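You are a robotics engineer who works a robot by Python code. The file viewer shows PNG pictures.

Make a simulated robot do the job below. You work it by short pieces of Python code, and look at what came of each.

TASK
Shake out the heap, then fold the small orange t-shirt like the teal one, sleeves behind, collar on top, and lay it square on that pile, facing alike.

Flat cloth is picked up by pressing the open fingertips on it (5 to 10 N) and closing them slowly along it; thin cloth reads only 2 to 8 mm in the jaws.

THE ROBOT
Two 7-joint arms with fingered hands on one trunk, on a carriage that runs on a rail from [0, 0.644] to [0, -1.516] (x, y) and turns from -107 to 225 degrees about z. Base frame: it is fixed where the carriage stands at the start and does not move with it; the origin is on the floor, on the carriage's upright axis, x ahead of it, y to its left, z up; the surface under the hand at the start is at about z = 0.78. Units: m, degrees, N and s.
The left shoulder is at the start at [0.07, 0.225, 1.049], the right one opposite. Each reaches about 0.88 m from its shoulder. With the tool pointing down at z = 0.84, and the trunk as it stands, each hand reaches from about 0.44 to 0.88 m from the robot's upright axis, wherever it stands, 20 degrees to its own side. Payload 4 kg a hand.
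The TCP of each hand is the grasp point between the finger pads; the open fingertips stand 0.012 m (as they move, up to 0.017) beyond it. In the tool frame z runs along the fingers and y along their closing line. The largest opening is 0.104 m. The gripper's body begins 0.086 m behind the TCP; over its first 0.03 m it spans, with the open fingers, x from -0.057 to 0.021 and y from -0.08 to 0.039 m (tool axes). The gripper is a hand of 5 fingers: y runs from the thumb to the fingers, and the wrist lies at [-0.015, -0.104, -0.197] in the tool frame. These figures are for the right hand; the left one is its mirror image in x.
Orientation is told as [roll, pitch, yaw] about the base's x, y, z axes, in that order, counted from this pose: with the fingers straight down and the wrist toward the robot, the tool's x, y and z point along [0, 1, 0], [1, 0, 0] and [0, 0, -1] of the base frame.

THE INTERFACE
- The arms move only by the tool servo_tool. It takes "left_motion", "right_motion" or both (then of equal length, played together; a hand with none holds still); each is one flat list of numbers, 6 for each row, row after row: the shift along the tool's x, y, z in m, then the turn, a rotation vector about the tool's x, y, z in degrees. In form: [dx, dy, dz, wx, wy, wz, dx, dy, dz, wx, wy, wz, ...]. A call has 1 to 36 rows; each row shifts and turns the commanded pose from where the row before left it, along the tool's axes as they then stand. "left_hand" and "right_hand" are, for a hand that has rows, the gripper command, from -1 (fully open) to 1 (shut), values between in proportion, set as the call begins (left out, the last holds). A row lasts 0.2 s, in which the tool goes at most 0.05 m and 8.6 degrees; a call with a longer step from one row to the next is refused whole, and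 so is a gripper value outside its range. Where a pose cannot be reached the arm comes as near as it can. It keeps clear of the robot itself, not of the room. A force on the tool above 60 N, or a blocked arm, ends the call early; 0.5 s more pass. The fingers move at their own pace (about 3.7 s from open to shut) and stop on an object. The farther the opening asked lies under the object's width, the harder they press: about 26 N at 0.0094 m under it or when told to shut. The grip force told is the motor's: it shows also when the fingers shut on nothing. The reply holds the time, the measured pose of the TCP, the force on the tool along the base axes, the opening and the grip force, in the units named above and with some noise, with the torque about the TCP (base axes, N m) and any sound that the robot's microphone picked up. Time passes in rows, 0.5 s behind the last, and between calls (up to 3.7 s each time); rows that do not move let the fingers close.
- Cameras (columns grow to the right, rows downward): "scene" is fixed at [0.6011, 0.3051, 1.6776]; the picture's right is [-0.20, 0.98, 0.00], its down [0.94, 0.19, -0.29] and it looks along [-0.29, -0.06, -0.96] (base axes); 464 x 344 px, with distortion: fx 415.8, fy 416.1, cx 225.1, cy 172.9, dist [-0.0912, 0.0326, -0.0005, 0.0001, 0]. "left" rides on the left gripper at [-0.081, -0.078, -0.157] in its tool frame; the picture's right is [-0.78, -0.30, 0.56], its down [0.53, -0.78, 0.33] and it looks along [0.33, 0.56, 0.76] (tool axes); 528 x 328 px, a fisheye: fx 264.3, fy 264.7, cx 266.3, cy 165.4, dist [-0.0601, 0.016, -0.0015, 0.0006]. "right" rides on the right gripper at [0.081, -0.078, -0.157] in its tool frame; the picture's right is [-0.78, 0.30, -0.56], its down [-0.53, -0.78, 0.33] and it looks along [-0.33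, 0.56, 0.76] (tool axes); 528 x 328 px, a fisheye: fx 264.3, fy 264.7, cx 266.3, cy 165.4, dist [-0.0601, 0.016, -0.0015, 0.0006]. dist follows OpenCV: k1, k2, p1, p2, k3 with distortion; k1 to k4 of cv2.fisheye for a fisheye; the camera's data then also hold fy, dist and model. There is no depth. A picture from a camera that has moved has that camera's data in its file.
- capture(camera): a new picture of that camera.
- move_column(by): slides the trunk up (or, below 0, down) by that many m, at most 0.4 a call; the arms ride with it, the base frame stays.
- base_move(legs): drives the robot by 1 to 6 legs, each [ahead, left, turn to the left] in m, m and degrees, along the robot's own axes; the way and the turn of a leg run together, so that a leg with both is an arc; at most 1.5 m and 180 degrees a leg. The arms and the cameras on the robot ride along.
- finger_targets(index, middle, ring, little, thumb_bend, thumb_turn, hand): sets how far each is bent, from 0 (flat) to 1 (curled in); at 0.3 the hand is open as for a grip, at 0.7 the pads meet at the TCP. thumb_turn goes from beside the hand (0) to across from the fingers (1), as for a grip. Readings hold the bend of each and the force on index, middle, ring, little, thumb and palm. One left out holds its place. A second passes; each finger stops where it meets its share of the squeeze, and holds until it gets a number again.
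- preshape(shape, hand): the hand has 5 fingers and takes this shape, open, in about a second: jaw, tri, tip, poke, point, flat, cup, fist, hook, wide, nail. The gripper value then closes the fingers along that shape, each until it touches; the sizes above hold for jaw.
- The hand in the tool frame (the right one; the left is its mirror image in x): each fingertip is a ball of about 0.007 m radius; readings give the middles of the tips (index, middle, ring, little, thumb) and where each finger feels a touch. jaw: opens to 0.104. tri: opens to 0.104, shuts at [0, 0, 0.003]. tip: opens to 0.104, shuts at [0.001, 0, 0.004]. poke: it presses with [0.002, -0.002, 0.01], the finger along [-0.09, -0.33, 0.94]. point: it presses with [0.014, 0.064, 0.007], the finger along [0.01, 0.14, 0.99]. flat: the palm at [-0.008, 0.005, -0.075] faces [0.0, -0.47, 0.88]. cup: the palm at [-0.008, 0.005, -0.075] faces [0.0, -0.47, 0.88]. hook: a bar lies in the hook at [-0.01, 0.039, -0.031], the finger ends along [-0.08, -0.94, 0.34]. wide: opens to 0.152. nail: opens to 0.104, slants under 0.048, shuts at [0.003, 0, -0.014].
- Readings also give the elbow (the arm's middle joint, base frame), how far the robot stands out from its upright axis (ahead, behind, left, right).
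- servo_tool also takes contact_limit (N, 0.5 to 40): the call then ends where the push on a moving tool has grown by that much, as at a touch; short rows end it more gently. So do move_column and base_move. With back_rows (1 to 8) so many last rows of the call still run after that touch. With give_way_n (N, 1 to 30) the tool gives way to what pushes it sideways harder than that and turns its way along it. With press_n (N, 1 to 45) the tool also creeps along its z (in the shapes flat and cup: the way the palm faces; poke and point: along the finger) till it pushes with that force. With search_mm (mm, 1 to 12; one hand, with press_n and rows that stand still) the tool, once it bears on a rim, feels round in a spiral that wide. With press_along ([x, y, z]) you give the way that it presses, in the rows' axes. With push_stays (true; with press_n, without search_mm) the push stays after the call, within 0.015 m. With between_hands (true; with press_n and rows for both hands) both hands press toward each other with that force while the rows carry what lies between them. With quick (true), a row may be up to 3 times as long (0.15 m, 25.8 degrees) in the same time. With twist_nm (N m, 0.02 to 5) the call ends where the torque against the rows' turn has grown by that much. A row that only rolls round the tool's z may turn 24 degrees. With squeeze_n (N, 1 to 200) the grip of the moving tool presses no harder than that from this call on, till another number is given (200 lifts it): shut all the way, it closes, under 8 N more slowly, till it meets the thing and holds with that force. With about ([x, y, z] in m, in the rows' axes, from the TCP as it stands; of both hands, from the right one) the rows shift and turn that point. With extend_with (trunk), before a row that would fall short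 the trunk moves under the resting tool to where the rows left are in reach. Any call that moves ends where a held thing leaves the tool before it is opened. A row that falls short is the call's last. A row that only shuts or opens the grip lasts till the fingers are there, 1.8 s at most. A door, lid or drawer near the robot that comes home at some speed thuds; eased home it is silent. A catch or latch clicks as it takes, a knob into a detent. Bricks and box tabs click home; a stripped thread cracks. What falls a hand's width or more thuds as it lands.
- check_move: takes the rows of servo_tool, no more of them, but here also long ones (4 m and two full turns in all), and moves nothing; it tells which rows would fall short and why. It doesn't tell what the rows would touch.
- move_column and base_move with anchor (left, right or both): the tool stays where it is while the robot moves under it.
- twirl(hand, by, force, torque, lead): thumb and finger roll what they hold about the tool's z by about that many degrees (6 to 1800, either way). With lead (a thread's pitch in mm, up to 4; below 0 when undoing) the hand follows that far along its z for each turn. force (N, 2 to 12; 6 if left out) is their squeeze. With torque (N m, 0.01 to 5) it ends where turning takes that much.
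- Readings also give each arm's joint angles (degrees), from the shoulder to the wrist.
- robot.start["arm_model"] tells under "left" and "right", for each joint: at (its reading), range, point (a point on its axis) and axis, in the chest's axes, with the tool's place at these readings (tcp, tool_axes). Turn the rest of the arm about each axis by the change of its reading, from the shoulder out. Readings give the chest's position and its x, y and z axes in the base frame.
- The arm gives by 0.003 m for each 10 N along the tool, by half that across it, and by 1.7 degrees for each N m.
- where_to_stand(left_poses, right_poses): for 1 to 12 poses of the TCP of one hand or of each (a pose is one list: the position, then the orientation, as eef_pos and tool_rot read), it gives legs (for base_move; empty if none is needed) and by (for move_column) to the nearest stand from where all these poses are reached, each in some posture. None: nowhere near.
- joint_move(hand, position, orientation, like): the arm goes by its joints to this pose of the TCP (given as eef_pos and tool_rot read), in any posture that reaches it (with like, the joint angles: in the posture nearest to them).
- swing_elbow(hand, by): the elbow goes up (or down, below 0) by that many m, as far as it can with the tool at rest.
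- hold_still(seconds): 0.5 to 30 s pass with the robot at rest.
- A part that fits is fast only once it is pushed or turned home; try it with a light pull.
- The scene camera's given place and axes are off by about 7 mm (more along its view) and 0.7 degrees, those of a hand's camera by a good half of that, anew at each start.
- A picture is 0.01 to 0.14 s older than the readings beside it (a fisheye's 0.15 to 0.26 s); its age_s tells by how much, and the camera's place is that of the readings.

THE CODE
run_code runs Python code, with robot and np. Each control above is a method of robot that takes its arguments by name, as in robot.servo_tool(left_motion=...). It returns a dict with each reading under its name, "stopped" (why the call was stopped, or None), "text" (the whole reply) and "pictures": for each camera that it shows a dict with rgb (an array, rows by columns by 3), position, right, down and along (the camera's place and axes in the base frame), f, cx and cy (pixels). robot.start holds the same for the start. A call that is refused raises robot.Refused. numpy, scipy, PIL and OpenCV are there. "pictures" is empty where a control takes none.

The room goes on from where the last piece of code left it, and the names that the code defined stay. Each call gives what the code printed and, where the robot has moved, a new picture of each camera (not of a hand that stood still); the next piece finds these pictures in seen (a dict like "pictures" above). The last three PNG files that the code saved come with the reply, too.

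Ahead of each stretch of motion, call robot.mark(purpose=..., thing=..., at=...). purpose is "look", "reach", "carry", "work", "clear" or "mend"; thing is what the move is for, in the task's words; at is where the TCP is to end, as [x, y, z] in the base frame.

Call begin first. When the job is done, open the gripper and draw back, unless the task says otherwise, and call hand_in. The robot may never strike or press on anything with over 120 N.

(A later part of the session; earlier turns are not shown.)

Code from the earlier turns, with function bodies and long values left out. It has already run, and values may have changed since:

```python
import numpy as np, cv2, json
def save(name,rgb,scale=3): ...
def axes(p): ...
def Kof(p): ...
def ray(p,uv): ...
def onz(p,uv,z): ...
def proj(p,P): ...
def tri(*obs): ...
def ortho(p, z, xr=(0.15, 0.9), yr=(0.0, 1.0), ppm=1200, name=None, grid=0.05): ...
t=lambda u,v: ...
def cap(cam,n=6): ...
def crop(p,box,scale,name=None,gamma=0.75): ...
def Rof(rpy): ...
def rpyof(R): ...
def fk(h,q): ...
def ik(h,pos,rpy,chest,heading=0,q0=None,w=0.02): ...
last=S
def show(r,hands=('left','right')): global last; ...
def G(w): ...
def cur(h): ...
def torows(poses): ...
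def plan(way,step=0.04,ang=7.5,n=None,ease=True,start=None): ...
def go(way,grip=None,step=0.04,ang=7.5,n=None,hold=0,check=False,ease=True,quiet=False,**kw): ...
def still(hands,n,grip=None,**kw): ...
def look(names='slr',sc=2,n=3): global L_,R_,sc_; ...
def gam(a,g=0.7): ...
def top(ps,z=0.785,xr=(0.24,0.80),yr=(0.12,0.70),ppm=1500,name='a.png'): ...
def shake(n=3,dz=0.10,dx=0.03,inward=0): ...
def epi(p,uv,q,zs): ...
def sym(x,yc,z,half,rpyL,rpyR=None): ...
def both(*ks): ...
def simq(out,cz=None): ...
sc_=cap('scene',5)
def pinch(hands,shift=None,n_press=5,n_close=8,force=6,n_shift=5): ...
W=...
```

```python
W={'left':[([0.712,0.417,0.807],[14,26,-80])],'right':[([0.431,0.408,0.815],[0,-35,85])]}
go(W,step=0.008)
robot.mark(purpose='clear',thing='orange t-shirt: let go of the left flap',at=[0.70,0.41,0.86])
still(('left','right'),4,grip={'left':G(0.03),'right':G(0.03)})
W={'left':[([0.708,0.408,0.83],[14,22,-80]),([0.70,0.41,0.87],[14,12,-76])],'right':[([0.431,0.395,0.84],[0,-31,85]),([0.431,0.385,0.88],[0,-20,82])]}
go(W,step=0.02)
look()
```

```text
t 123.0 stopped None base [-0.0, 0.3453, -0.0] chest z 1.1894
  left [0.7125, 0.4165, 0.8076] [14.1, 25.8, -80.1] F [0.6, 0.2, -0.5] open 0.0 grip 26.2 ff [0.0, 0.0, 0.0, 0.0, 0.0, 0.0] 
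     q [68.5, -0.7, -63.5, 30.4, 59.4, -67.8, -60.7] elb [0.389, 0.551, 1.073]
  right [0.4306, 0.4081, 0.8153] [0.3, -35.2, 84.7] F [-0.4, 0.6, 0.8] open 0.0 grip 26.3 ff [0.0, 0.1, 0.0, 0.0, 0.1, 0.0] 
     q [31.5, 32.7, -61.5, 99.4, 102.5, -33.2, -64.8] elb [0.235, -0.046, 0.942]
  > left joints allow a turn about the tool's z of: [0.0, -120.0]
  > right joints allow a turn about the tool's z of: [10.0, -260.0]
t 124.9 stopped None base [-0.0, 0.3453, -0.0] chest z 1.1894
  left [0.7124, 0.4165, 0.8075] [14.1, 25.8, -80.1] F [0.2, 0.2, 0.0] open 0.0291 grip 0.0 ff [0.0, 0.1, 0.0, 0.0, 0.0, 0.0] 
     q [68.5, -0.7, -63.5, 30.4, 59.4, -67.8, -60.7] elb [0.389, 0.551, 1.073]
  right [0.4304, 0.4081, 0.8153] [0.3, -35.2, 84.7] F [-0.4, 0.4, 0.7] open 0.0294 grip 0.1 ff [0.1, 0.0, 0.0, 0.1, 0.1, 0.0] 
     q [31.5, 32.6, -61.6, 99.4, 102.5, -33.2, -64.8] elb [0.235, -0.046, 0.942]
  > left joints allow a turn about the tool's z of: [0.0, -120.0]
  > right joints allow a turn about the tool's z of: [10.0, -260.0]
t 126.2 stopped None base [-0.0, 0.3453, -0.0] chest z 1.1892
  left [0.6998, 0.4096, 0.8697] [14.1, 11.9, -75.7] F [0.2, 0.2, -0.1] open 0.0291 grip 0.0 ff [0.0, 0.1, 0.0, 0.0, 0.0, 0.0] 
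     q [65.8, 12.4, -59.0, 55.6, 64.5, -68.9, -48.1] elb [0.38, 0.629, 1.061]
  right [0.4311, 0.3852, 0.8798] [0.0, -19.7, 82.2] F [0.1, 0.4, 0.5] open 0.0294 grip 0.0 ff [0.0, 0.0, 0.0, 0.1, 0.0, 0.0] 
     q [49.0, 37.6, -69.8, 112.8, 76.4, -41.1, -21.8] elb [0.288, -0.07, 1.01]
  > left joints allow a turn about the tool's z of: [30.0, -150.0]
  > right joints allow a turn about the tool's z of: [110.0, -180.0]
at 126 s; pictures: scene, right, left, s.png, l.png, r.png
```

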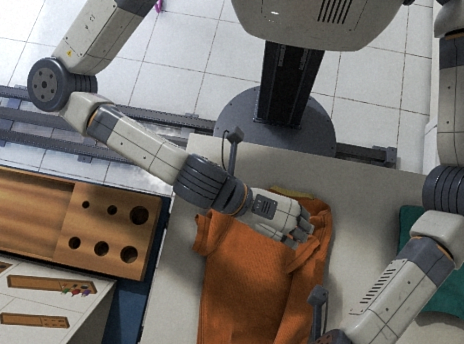

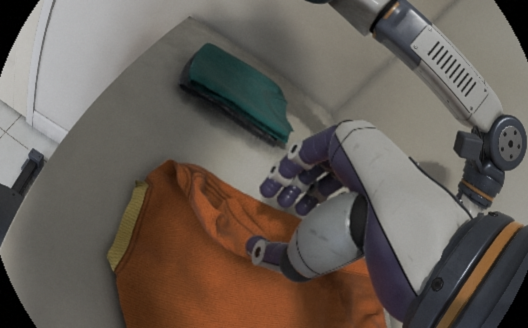

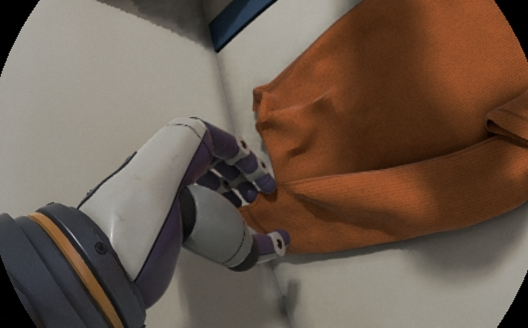

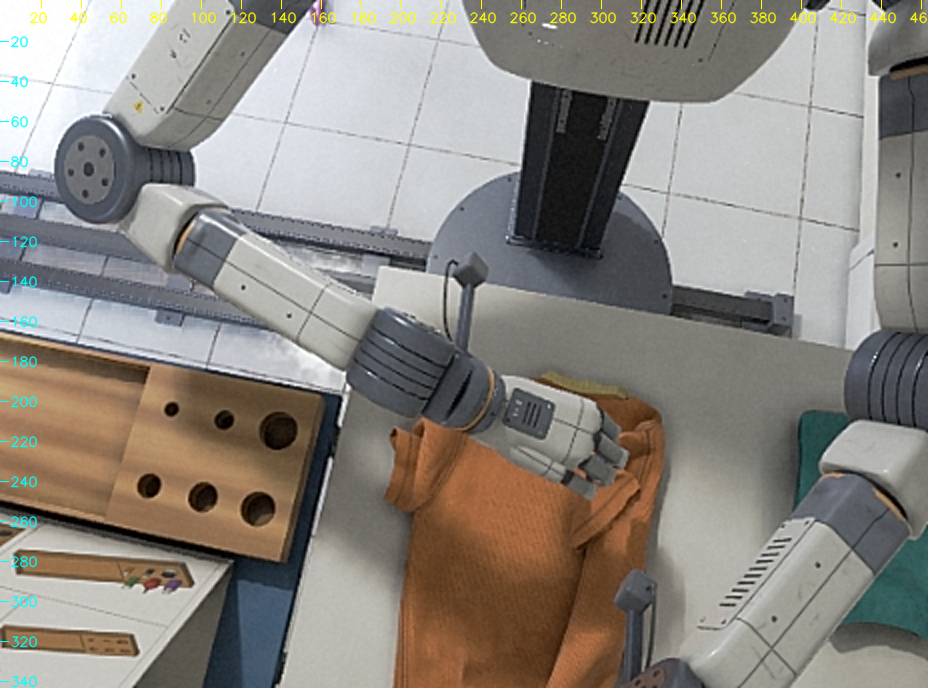

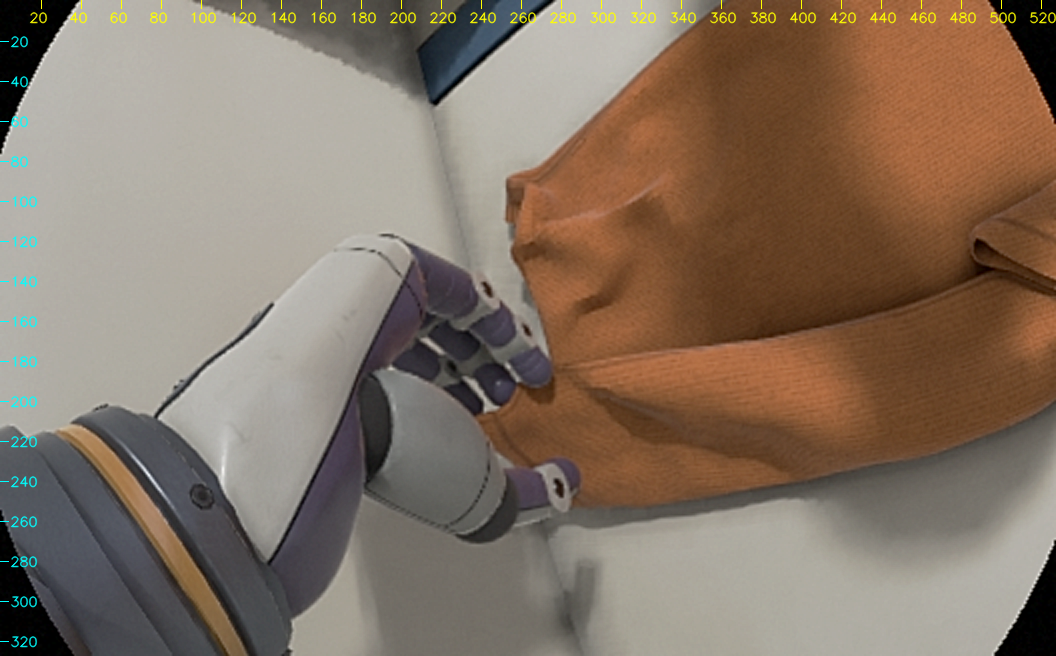

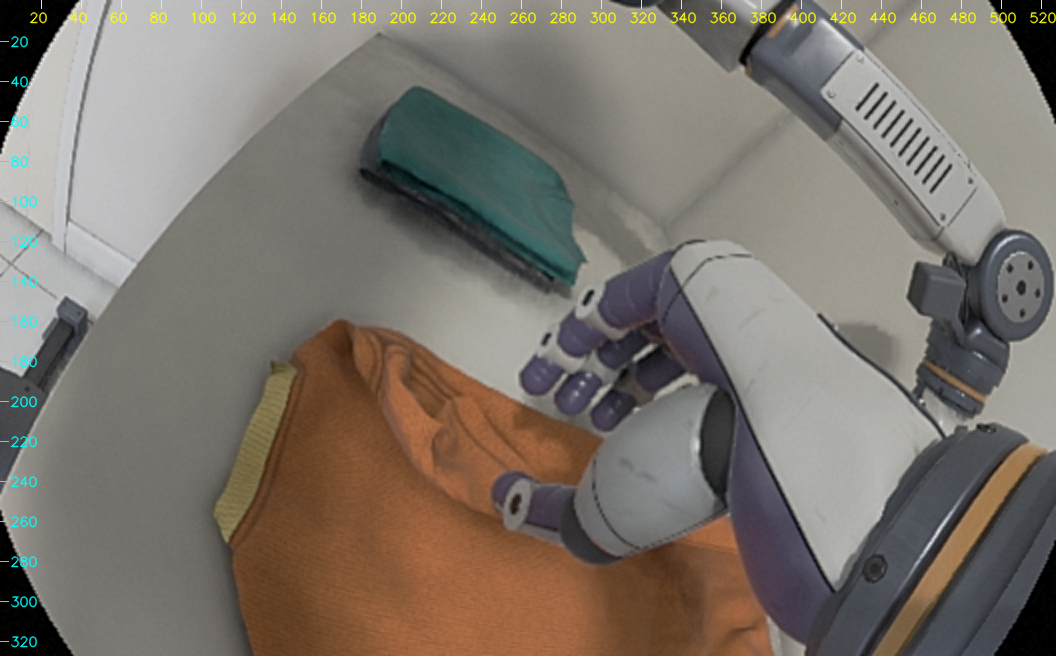

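```python
W={'left':[([0.60,0.50,0.90],[9,5,-70]),([0.46,0.50,0.91],[3,0,-68]),([0.43,0.38,0.90],[0,0,-72]),([0.43,0.245,0.87],[0,0,-75])],
   'right':[([0.44,0.27,0.90],[0,-10,74]),([0.58,0.245,0.90],[-8,-3,68]),([0.69,0.255,0.875],[-14,0,68]),([0.705,0.26,0.86],[-15,0,70])]}
out=go(W,check=True,step=0.035)
def pts_tool(h,p,R):
    s=1 if h=='right' else -1
    T=np.array([[0,0,0],[-0.02*s,0.03,-0.05],[-0.02*s,0.0,-0.1],[-0.015*s,-0.06,-0.15],[-0.015*s,-0.104,-0.197],[0.081*s,-0.078,-0.157]])
    return p+T@R.T
def clearance(out):
    qs={h:np.array(last[h+'_joint angles']) for h in out};c=np.array(last['chest position'],float)
    for i in range(len(out['left'])):
        P={}
        for h in out:
            p,R=out[h][i];qs[h],e,ea,pts,mg=ik(h,p,rpyof(R),c,heading=last['robot x, y, heading'][2],q0=qs[h])
            P[h]=np.vstack([pts_tool(h,p,R),np.linspace(pts[3],pts[5],5)])
        d=np.linalg.norm(P['left'][:,None]-P['right'][None],axis=2);k=np.unravel_index(d.argmin(),d.shape)
        print(i,'min %.3f'%d.min(),k,'Rwrist',P['right'][4],'Relb',P['right'][6],'Lelb',P['left'][6])
clearance(out)
```

```text
18 rows every row is in reach
left fingertips at the last pose, as now bent (base frame): [[0.43, 0.223, 0.867], [0.446, 0.227, 0.867], [0.462, 0.231, 0.871], [0.478, 0.232, 0.883], [0.424, 0.268, 0.868]]
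right fingertips at the last pose, as now bent (base frame): [[0.708, 0.283, 0.855], [0.723, 0.277, 0.859], [0.737, 0.273, 0.867], [0.749, 0.27, 0.883], [0.698, 0.239, 0.857]]
0 min 0.149 (np.int64(5), np.int64(1)) Rwrist [0.424 0.22  1.03 ] Relb [ 0.268 -0.055  0.976] Lelb [0.388 0.643 1.088]
1 min 0.153 (np.int64(5), np.int64(1)) Rwrist [0.421 0.207 1.037] Relb [ 0.264 -0.068  0.983] Lelb [0.382 0.664 1.086]
2 min 0.174 (np.int64(5), np.int64(1)) Rwrist [0.418 0.183 1.048] Relb [ 0.257 -0.091  0.999] Lelb [0.368 0.7   1.085]
3 min 0.210 (np.int64(5), np.int64(1)) Rwrist [0.416 0.159 1.061] Relb [ 0.249 -0.112  1.016] Lelb [0.349 0.737 1.085]
4 min 0.242 (np.int64(5), np.int64(1)) Rwrist [0.416 0.142 1.07 ] Relb [ 0.243 -0.126  1.031] Lelb [0.33  0.767 1.086]
5 min 0.244 (np.int64(1), np.int64(1)) Rwrist [0.417 0.134 1.076] Relb [ 0.242 -0.133  1.041] Lelb [0.313 0.788 1.086]
6 min 0.224 (np.int64(1), np.int64(1)) Rwrist [0.429 0.133 1.081] Relb [ 0.249 -0.131  1.048] Lelb [0.294 0.807 1.086]
7 min 0.209 (np.int64(1), np.int64(1)) Rwrist [0.455 0.134 1.085] Relb [ 0.264 -0.123  1.053] Lelb [0.271 0.827 1.086]
8 min 0.215 (np.int64(1), np.int64(1)) Rwrist [0.487 0.137 1.089] Relb [ 0.283 -0.109  1.056] Lelb [0.249 0.843 1.087]
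9 min 0.237 (np.int64(1), np.int64(1)) Rwrist [0.518 0.142 1.091] Relb [ 0.301 -0.092  1.059] Lelb [0.234 0.852 1.088]
10 min 0.251 (np.int64(1), np.int64(1)) Rwrist [0.547 0.149 1.091] Relb [ 0.318 -0.074  1.06 ] Lelb [0.234 0.852 1.087]
11 min 0.239 (np.int64(1), np.int64(5)) Rwrist [0.578 0.157 1.085] Relb [ 0.334 -0.05   1.059] Lelb [0.252 0.839 1.081]
12 min 0.202 (np.int64(1), np.int64(5)) Rwrist [0.605 0.166 1.077] Relb [ 0.348 -0.026  1.057] Lelb [0.279 0.814 1.072]
13 min 0.173 (np.int64(1), np.int64(5)) Rwrist [0.62  0.171 1.07 ] Relb [ 0.355 -0.01   1.056] Lelb [0.304 0.786 1.064]
14 min 0.152 (np.int64(1), np.int64(5)) Rwrist [0.625 0.173 1.065] Relb [ 0.357 -0.004  1.054] Lelb [0.322 0.76  1.058]
15 min 0.137 (np.int64(1), np.int64(5)) Rwrist [0.629 0.174 1.061] Relb [0.359 0.001 1.053] Lelb [0.337 0.732 1.051]
16 min 0.129 (np.int64(1), np.int64(5)) Rwrist [0.633 0.175 1.058] Relb [0.36  0.006 1.052] Lelb [0.349 0.703 1.044]
17 min 0.124 (np.int64(2), np.int64(5)) Rwrist [0.634 0.175 1.055] Relb [0.36  0.008 1.051] Lelb [0.357 0.677 1.038]
18 min 0.121 (np.int64(2), np.int64(5)) Rwrist [0.635 0.175 1.054] Relb [0.36  0.009 1.05 ] Lelb [0.36  0.664 1.036]
at 126 s; pictures: scene
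```

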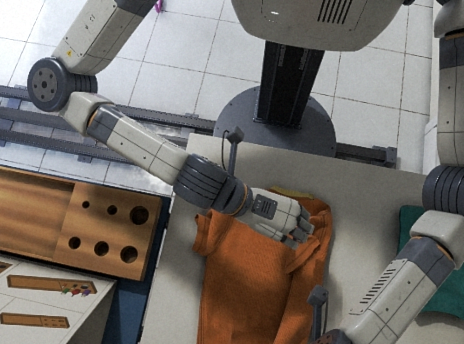

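```python
W={'left':[([0.60,0.455,0.90],[9,5,-70]),([0.46,0.465,0.91],[3,0,-68]),([0.43,0.37,0.90],[0,0,-72]),([0.43,0.245,0.87],[0,0,-75])],
   'right':[([0.44,0.26,0.90],[0,-10,74]),([0.58,0.245,0.90],[-8,-3,68]),([0.69,0.255,0.875],[-14,0,68]),([0.705,0.26,0.86],[-15,0,70])]}
robot.mark(purpose='reach',thing='orange t-shirt: right side edge',at=[0.705,0.26,0.86])
go(W,step=0.035)
look('lr',n=4)
top([L_,R_],z=0.785,xr=(0.33,0.80),yr=(0.14,0.52),ppm=2000,name='s.png')
```

```text
t 130.1 stopped None base [-0.0, 0.3453, -0.0] chest z 1.1891
  left [0.4301, 0.2456, 0.8702] [-0.4, 0.4, -75.1] F [0.0, 0.2, 0.1] open 0.0291 grip 0.2 ff [0.0, 0.1, 0.0, 0.0, 0.0, 0.0] 
     q [47.5, 14.1, -64.0, 105.4, 52.3, -73.5, -0.7] elb [0.322, 0.639, 0.97]
  right [0.7053, 0.2607, 0.86] [-15.2, 0.1, 70.1] F [-0.3, -0.3, -0.3] open 0.0294 grip 0.1 ff [0.0, 0.1, 0.0, 0.1, 0.1, 0.1] 
     q [65.9, 24.0, -68.9, 63.7, 77.8, -51.5, -43.5] elb [0.365, 0.002, 1.066]
  > left joints allow a turn about the tool's z of: [130.0, -80.0]
  > right joints allow a turn about the tool's z of: [100.0, -40.0]
at 130 s; pictures: scene, right, left, l.png, r.png, s.png
```

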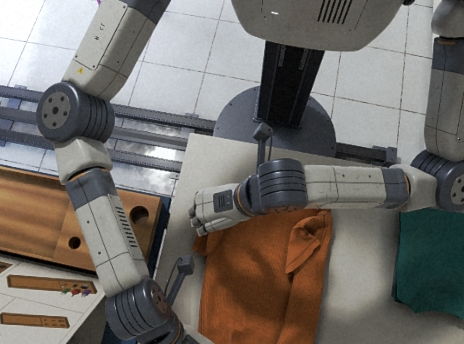

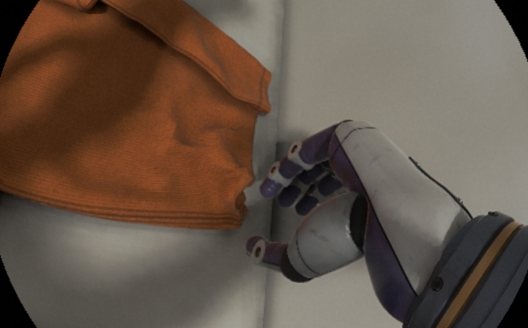

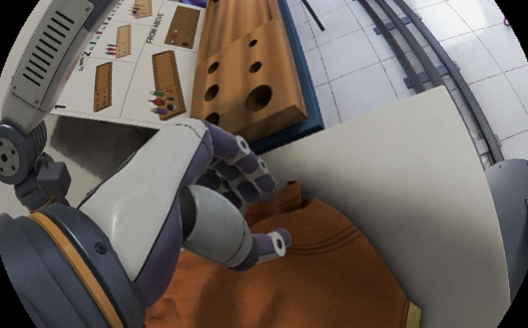

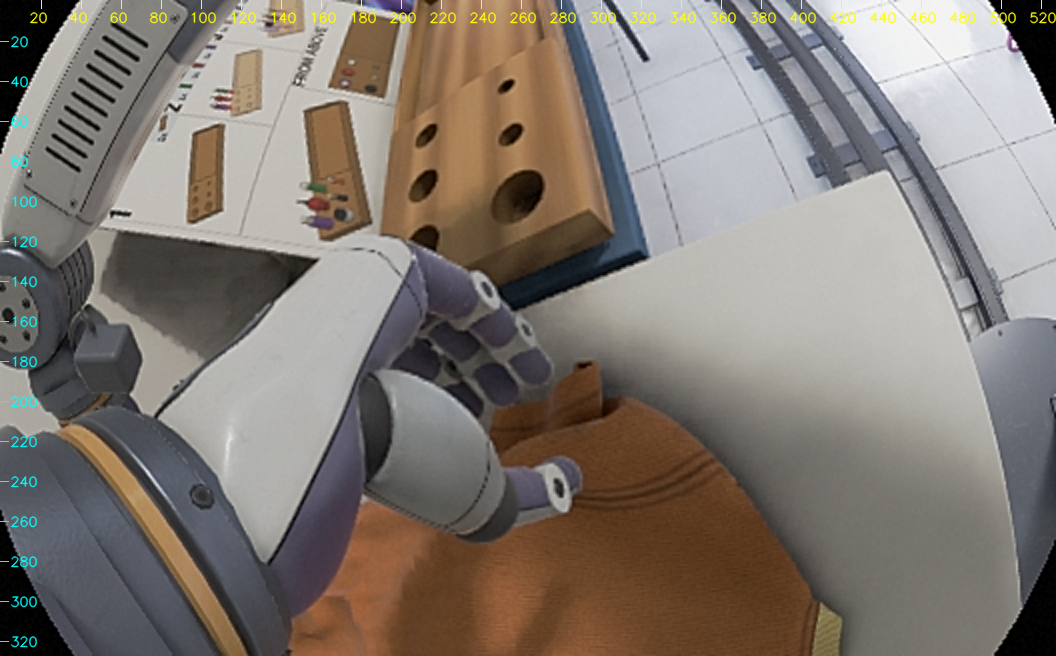

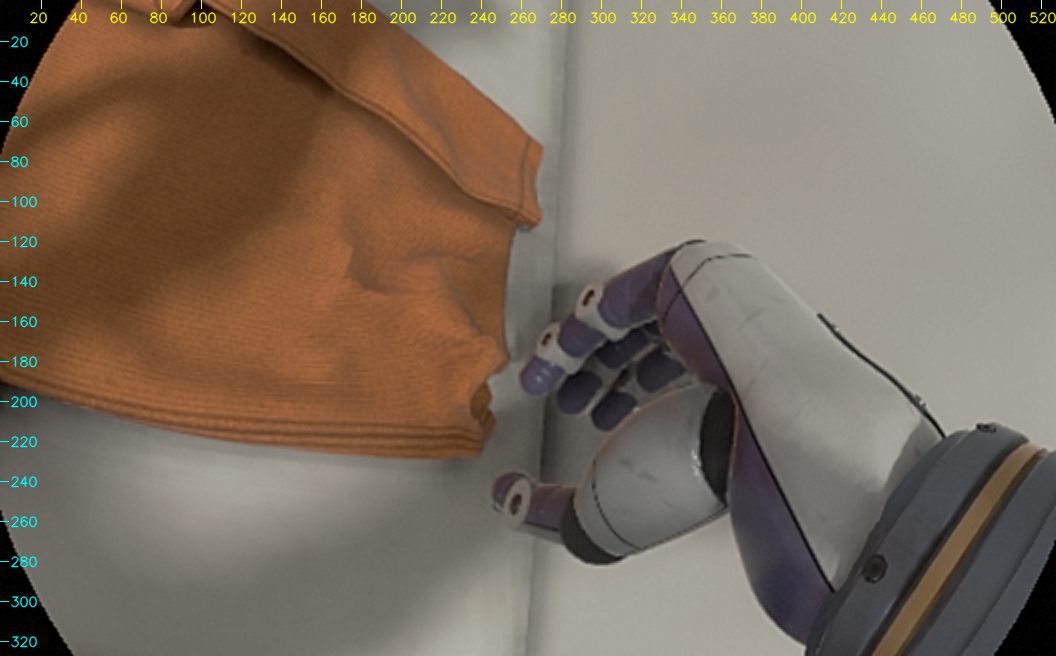

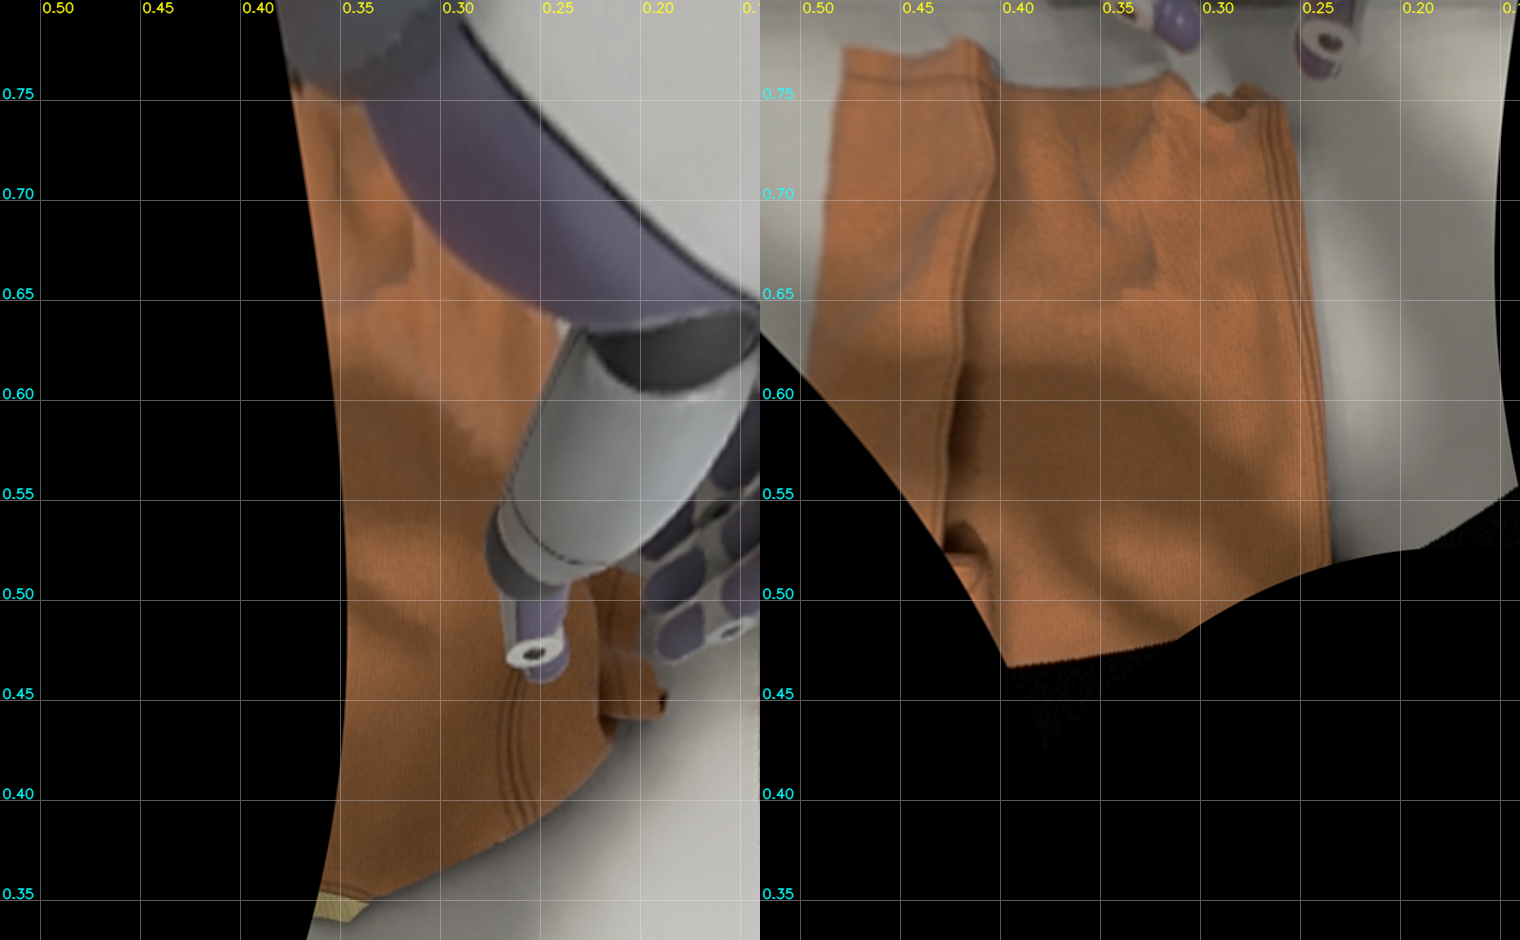

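```python
W={'left':[([0.44,0.218,0.83],[0,0,-84]),([0.44,0.215,0.80],[0,0,-86])],
   'right':[([0.708,0.264,0.83],[-12,0,75]),([0.708,0.265,0.797],[-11,0,77])]}
Wc={'left':W['left']+[([0.44,0.30,0.87],[0,-15,-86]),([0.44,0.39,0.818],[0,-35,-86])],'right':W['right']+[([0.708,0.31,0.84],[-14,10,75]),([0.708,0.375,0.808],[-18,22,73])]}
clearance(go(Wc,check=True))
```

```text
10 rows every row is in reach
left fingertips at the last pose, as now bent (base frame): [[0.436, 0.369, 0.827], [0.453, 0.37, 0.827], [0.469, 0.374, 0.831], [0.484, 0.379, 0.842], [0.439, 0.407, 0.802]]
right fingertips at the last pose, as now bent (base frame): [[0.709, 0.394, 0.795], [0.725, 0.391, 0.8], [0.739, 0.39, 0.808], [0.753, 0.394, 0.822], [0.702, 0.354, 0.814]]
0 min 0.120 (np.int64(2), np.int64(5)) Rwrist [0.635 0.176 1.054] Relb [0.361 0.009 1.05 ] Lelb [0.361 0.663 1.038]
1 min 0.121 (np.int64(2), np.int64(5)) Rwrist [0.643 0.174 1.048] Relb [0.363 0.017 1.049] Lelb [0.361 0.65  1.029]
2 min 0.125 (np.int64(2), np.int64(5)) Rwrist [0.654 0.171 1.029] Relb [0.365 0.032 1.044] Lelb [0.356 0.633 1.014]
3 min 0.129 (np.int64(2), np.int64(5)) Rwrist [0.662 0.169 0.994] Relb [0.365 0.053 1.033] Lelb [0.344 0.624 0.994]
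4 min 0.128 (np.int64(2), np.int64(5)) Rwrist [0.662 0.181 1.004] Relb [0.369 0.054 1.039] Lelb [0.342 0.642 0.995]
5 min 0.127 (np.int64(2), np.int64(5)) Rwrist [0.66  0.21  1.029] Relb [0.377 0.06  1.055] Lelb [0.328 0.684 0.997]
6 min 0.130 (np.int64(2), np.int64(5)) Rwrist [0.659 0.245 1.048] Relb [0.386 0.076 1.071] Lelb [0.301 0.725 0.991]
7 min 0.134 (np.int64(2), np.int64(5)) Rwrist [0.658 0.277 1.051] Relb [0.392 0.099 1.078] Lelb [0.265 0.748 0.972]
8 min 0.136 (np.int64(1), np.int64(5)) Rwrist [0.657 0.313 1.045] Relb [0.394 0.133 1.083] Lelb [0.217 0.755 0.942]
9 min 0.140 (np.int64(1), np.int64(5)) Rwrist [0.656 0.347 1.034] Relb [0.391 0.174 1.086] Lelb [0.175 0.745 0.915]
10 min 0.143 (np.int64(1), np.int64(5)) Rwrist [0.656 0.365 1.025] Relb [0.385 0.205 1.089] Lelb [0.157 0.736 0.903]
at 130 s; pictures: scene
```

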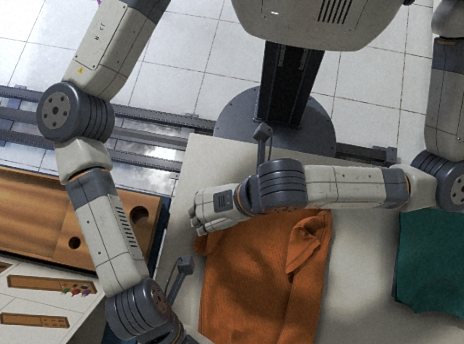

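```python
go(W,step=0.02,grip={'left':G(0.04),'right':G(0.03)})
robot.mark(purpose='work',thing='orange t-shirt: pinch the right side',at=[0.708,0.271,0.793])
pinch(('left','right'),shift={'left':[0,0.014,0],'right':[0.001,0.006,0]},n_close=8,n_shift=6)
look('lr')
```

```text
t 131.6 stopped None base [0.0001, 0.3453, -0.0] chest z 1.1891
  left [0.4405, 0.2141, 0.8007] [0.2, -0.3, -85.8] F [0.0, 0.0, 0.1] open 0.0378 grip 0.0 ff [0.1, 0.0, 0.0, 0.0, 0.1, 0.0] 
     q [45.5, 9.4, -68.1, 90.7, 57.3, -64.1, -19.3] elb [0.316, 0.61, 0.957]
  right [0.707, 0.2656, 0.7971] [-10.9, -0.3, 76.9] F [0.2, -0.2, 0.1] open 0.0294 grip 0.1 ff [0.0, 0.1, 0.0, 0.0, 0.0, 0.1] 
     q [62.3, 16.3, -64.9, 46.0, 87.5, -53.6, -65.4] elb [0.369, 0.045, 1.043]
  > left joints allow a turn about the tool's z of: [90.0, -90.0]
  > right joints allow a turn about the tool's z of: [100.0, -20.0]
t 133.1 stopped None base [-0.0, 0.3453, -0.0] chest z 1.1892
  left [0.4399, 0.2141, 0.7927] [0.3, -0.2, -85.8] F [-0.2, 0.2, 6.9] open 0.0403 grip 0.0 ff [0.1, 0.0, 0.0, 0.1, 0.0, 0.0] 
     q [45.0, 9.3, -68.4, 89.7, 56.9, -63.3, -20.0] elb [0.314, 0.609, 0.955]
  right [0.708, 0.2658, 0.7944] [-11.1, -0.6, 76.9] F [-0.4, -0.4, 4.5] open 0.0318 grip 0.1 ff [0.0, 0.0, 0.0, 0.0, 0.0, 0.0] 
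     q [62.1, 15.7, -64.5, 44.6, 87.9, -53.4, -66.7] elb [0.369, 0.049, 1.041]
  > left joints allow a turn about the tool's z of: [90.0, -90.0]
  > right joints allow a turn about the tool's z of: [100.0, -20.0]
t 135.3 stopped None base [-0.0, 0.3453, -0.0] chest z 1.1891
  left [0.4398, 0.2276, 0.7935] [0.4, -0.4, -85.8] F [1.2, -1.2, 7.9] open 0.0 grip 25.8 ff [0.0, 0.0, 0.1, 0.0, 0.0, 0.1] 
     q [44.6, 11.4, -67.9, 91.6, 57.6, -63.4, -20.6] elb [0.311, 0.622, 0.954]
  right [0.7095, 0.2719, 0.7939] [-11.0, -0.4, 76.8] F [0.3, 0.0, 2.3] open 0.0 grip 26.2 ff [0.0, 0.0, 0.0, 0.0, 0.1, 0.0] 
     q [62.4, 14.6, -64.6, 43.6, 87.6, -53.3, -66.5] elb [0.371, 0.055, 1.042]
  > left joints allow a turn about the tool's z of: [100.0, -90.0]
  > right joints allow a turn about the tool's z of: [110.0, -20.0]
at 138 s; pictures: scene, right, left, l.png, r.png
```

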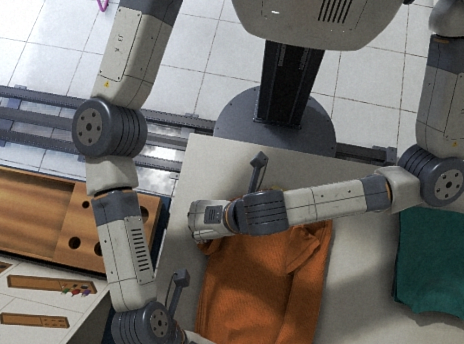

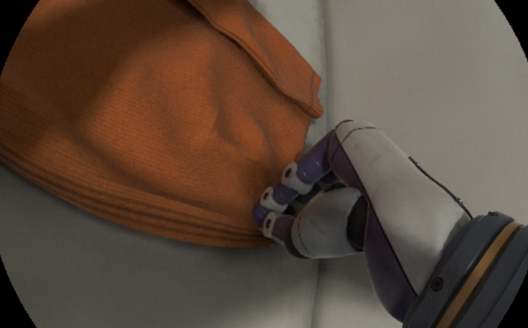

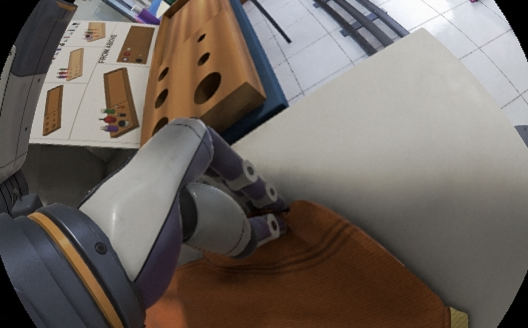

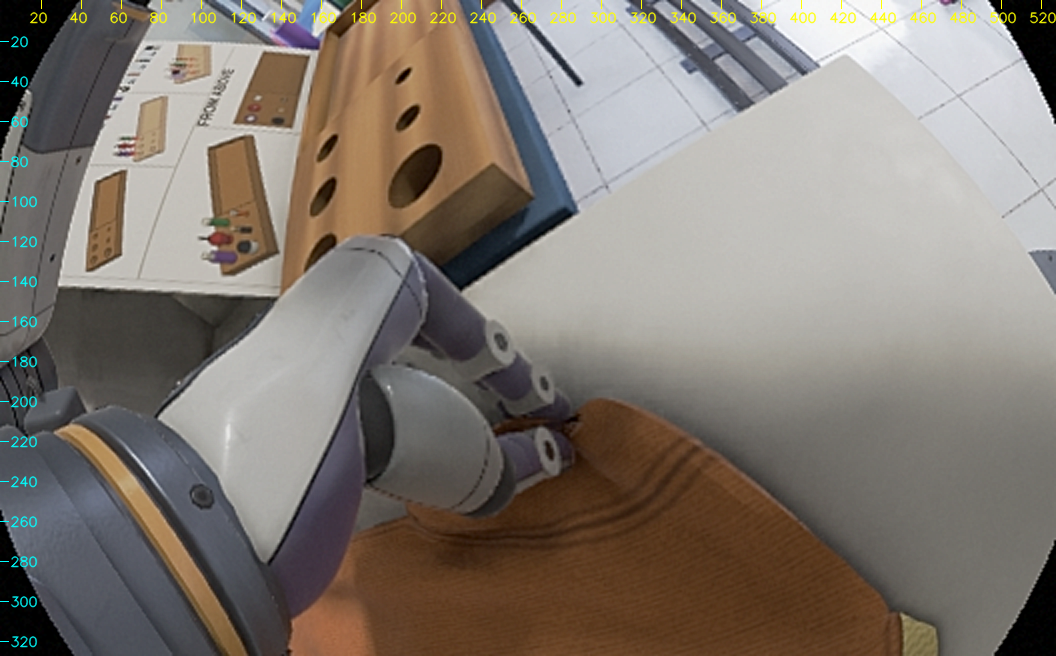

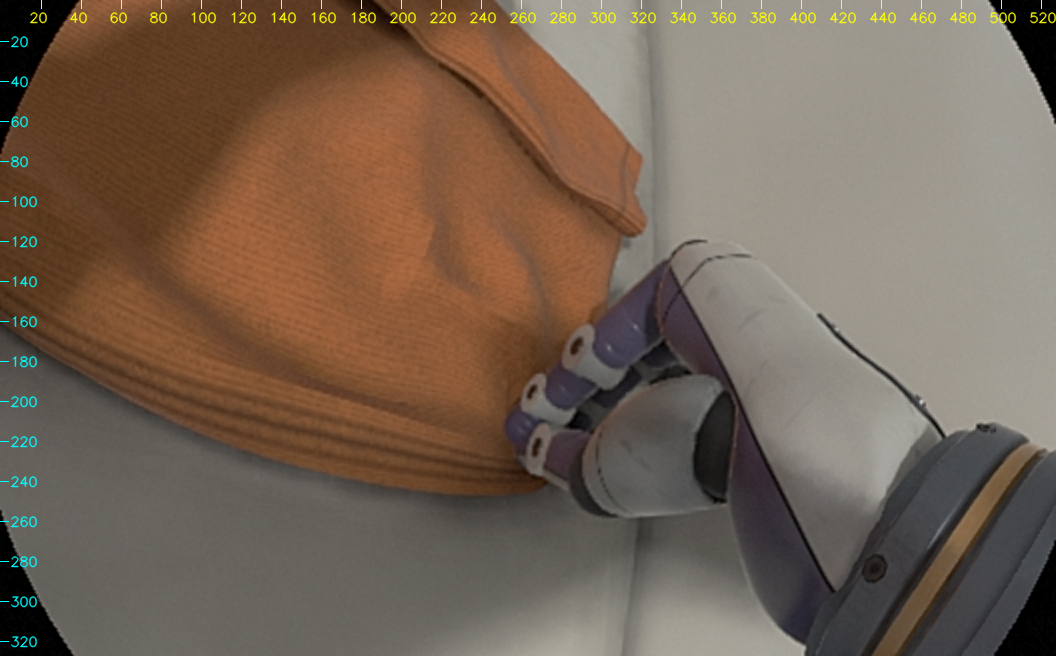

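```python
robot.mark(purpose='work',thing='orange t-shirt: fold the right side over the back',at=[0.708,0.368,0.808])
W={'left':[([0.44,0.238,0.833],[0,-3,-86])],'right':[([0.709,0.279,0.823],[-12,3,76])]}
go(W,step=0.012)
look('lr')
```

```text
t 139.8 stopped None base [-0.0, 0.3453, -0.0] chest z 1.1891
  left [0.4414, 0.2388, 0.8289] [0.1, -2.6, -86.3] F [-0.2, 0.4, -0.1] open 0.0 grip 26.8 ff [0.1, 0.0, 0.0, 0.0, 0.0, 0.1] 
     q [45.9, 14.2, -65.2, 96.6, 60.9, -65.4, -20.1] elb [0.315, 0.638, 0.963]
  right [0.7094, 0.278, 0.8204] [-12.1, 3.0, 76.2] F [0.3, -0.4, -0.4] open 0.0 grip 25.7 ff [0.0, 0.1, 0.0, 0.0, 0.0, 0.0] 
     q [65.1, 15.6, -67.3, 49.0, 82.6, -55.2, -57.8] elb [0.377, 0.049, 1.056]
  > left joints allow a turn about the tool's z of: [100.0, -100.0]
  > right joints allow a turn about the tool's z of: [110.0, -20.0]
at 142 s; pictures: scene, right, left, l.png, r.png
```

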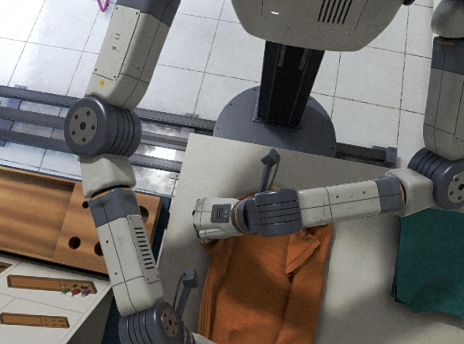

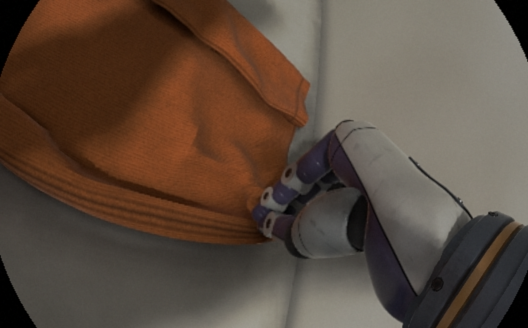

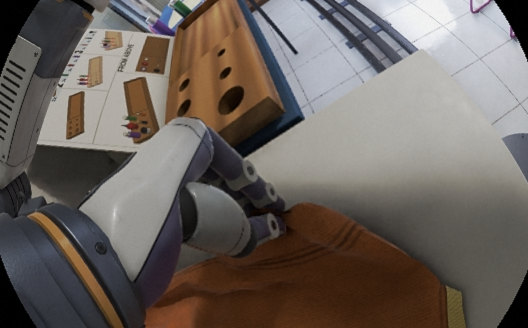

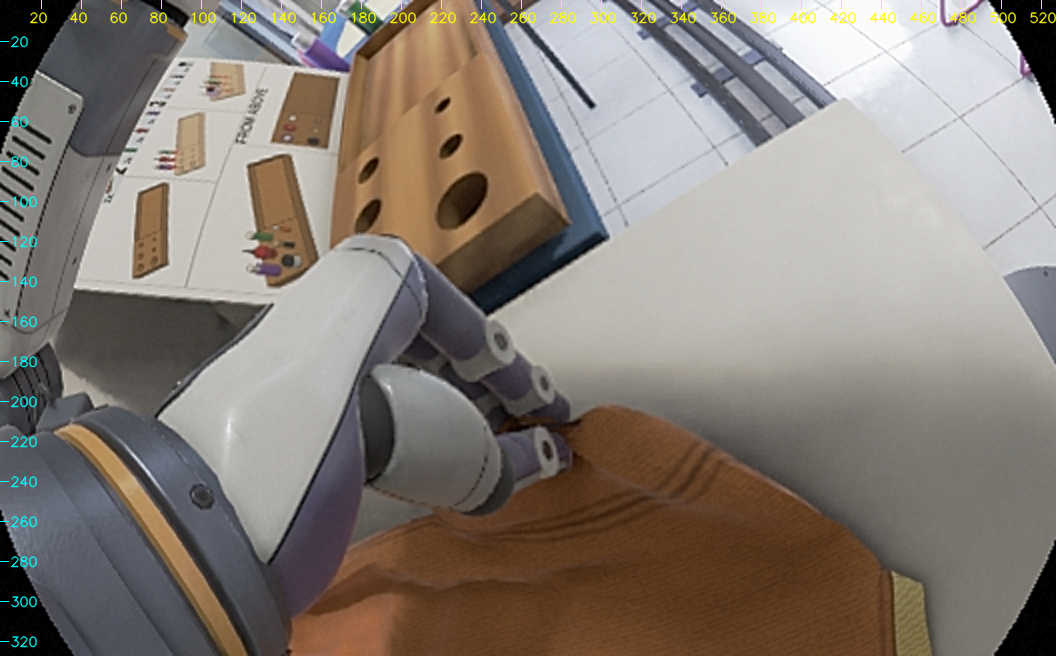

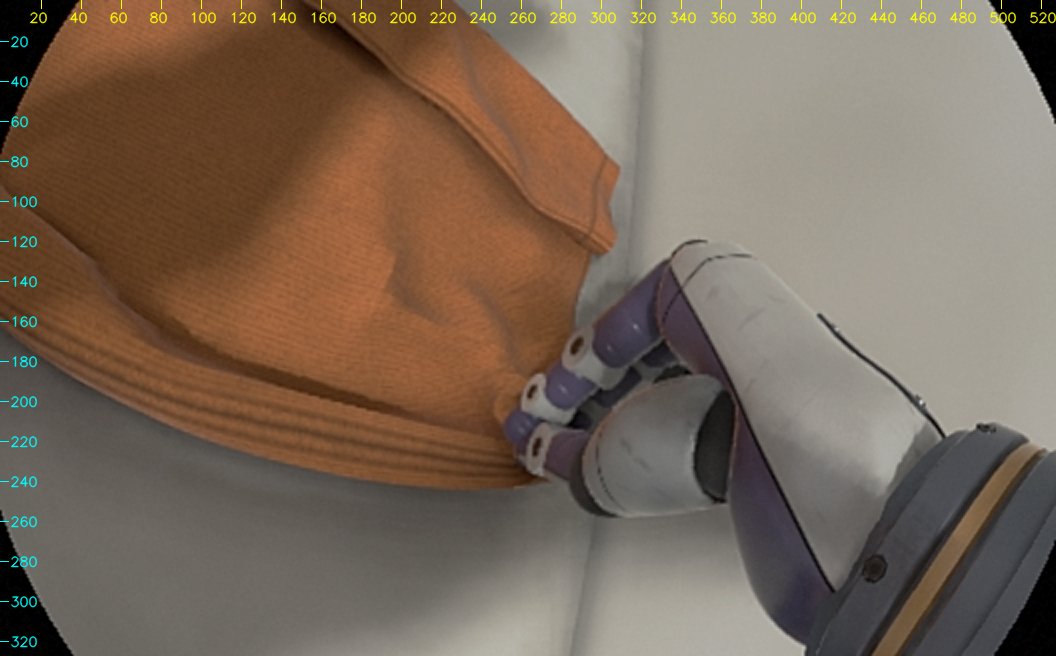

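```python
W={'left':[([0.44,0.285,0.865],[0,-12,-86]),([0.44,0.345,0.853],[0,-23,-86]),([0.44,0.385,0.82],[0,-30,-86])],
   'right':[([0.709,0.305,0.84],[-14,9,75]),([0.709,0.342,0.832],[-16,17,74]),([0.709,0.368,0.809],[-18,22,73])]}
go(W,step=0.015)
look('lr')
top([sc_,R_],z=0.79,xr=(0.30,0.80),yr=(0.18,0.60),ppm=1900,name='s.png')
```

```text
t 149.4 stopped None base [-0.0, 0.3453, -0.0] chest z 1.1891
  left [0.4392, 0.385, 0.8194] [-0.2, -30.1, -85.7] F [-0.1, 0.1, -0.3] open 0.0 grip 26.0 ff [0.0, 0.0, 0.1, 0.0, 0.1, 0.0] 
     q [23.0, 38.6, -43.8, 101.6, 101.3, -50.4, -66.7] elb [0.189, 0.774, 0.942]
  right [0.7087, 0.3678, 0.8086] [-17.9, 22.0, 73.1] F [0.2, -0.8, -0.8] open 0.0 grip 26.2 ff [0.1, 0.1, 0.1, 0.0, 0.1, 0.1] 
     q [71.7, -8.8, -77.8, 25.8, 67.2, -58.6, -46.8] elb [0.389, 0.194, 1.088]
  > left joints allow a turn about the tool's z of: [150.0, -140.0]
  > right joints allow a turn about the tool's z of: [90.0, 0.0]
at 150 s; pictures: scene, right, left, l.png, r.png, s.png
```

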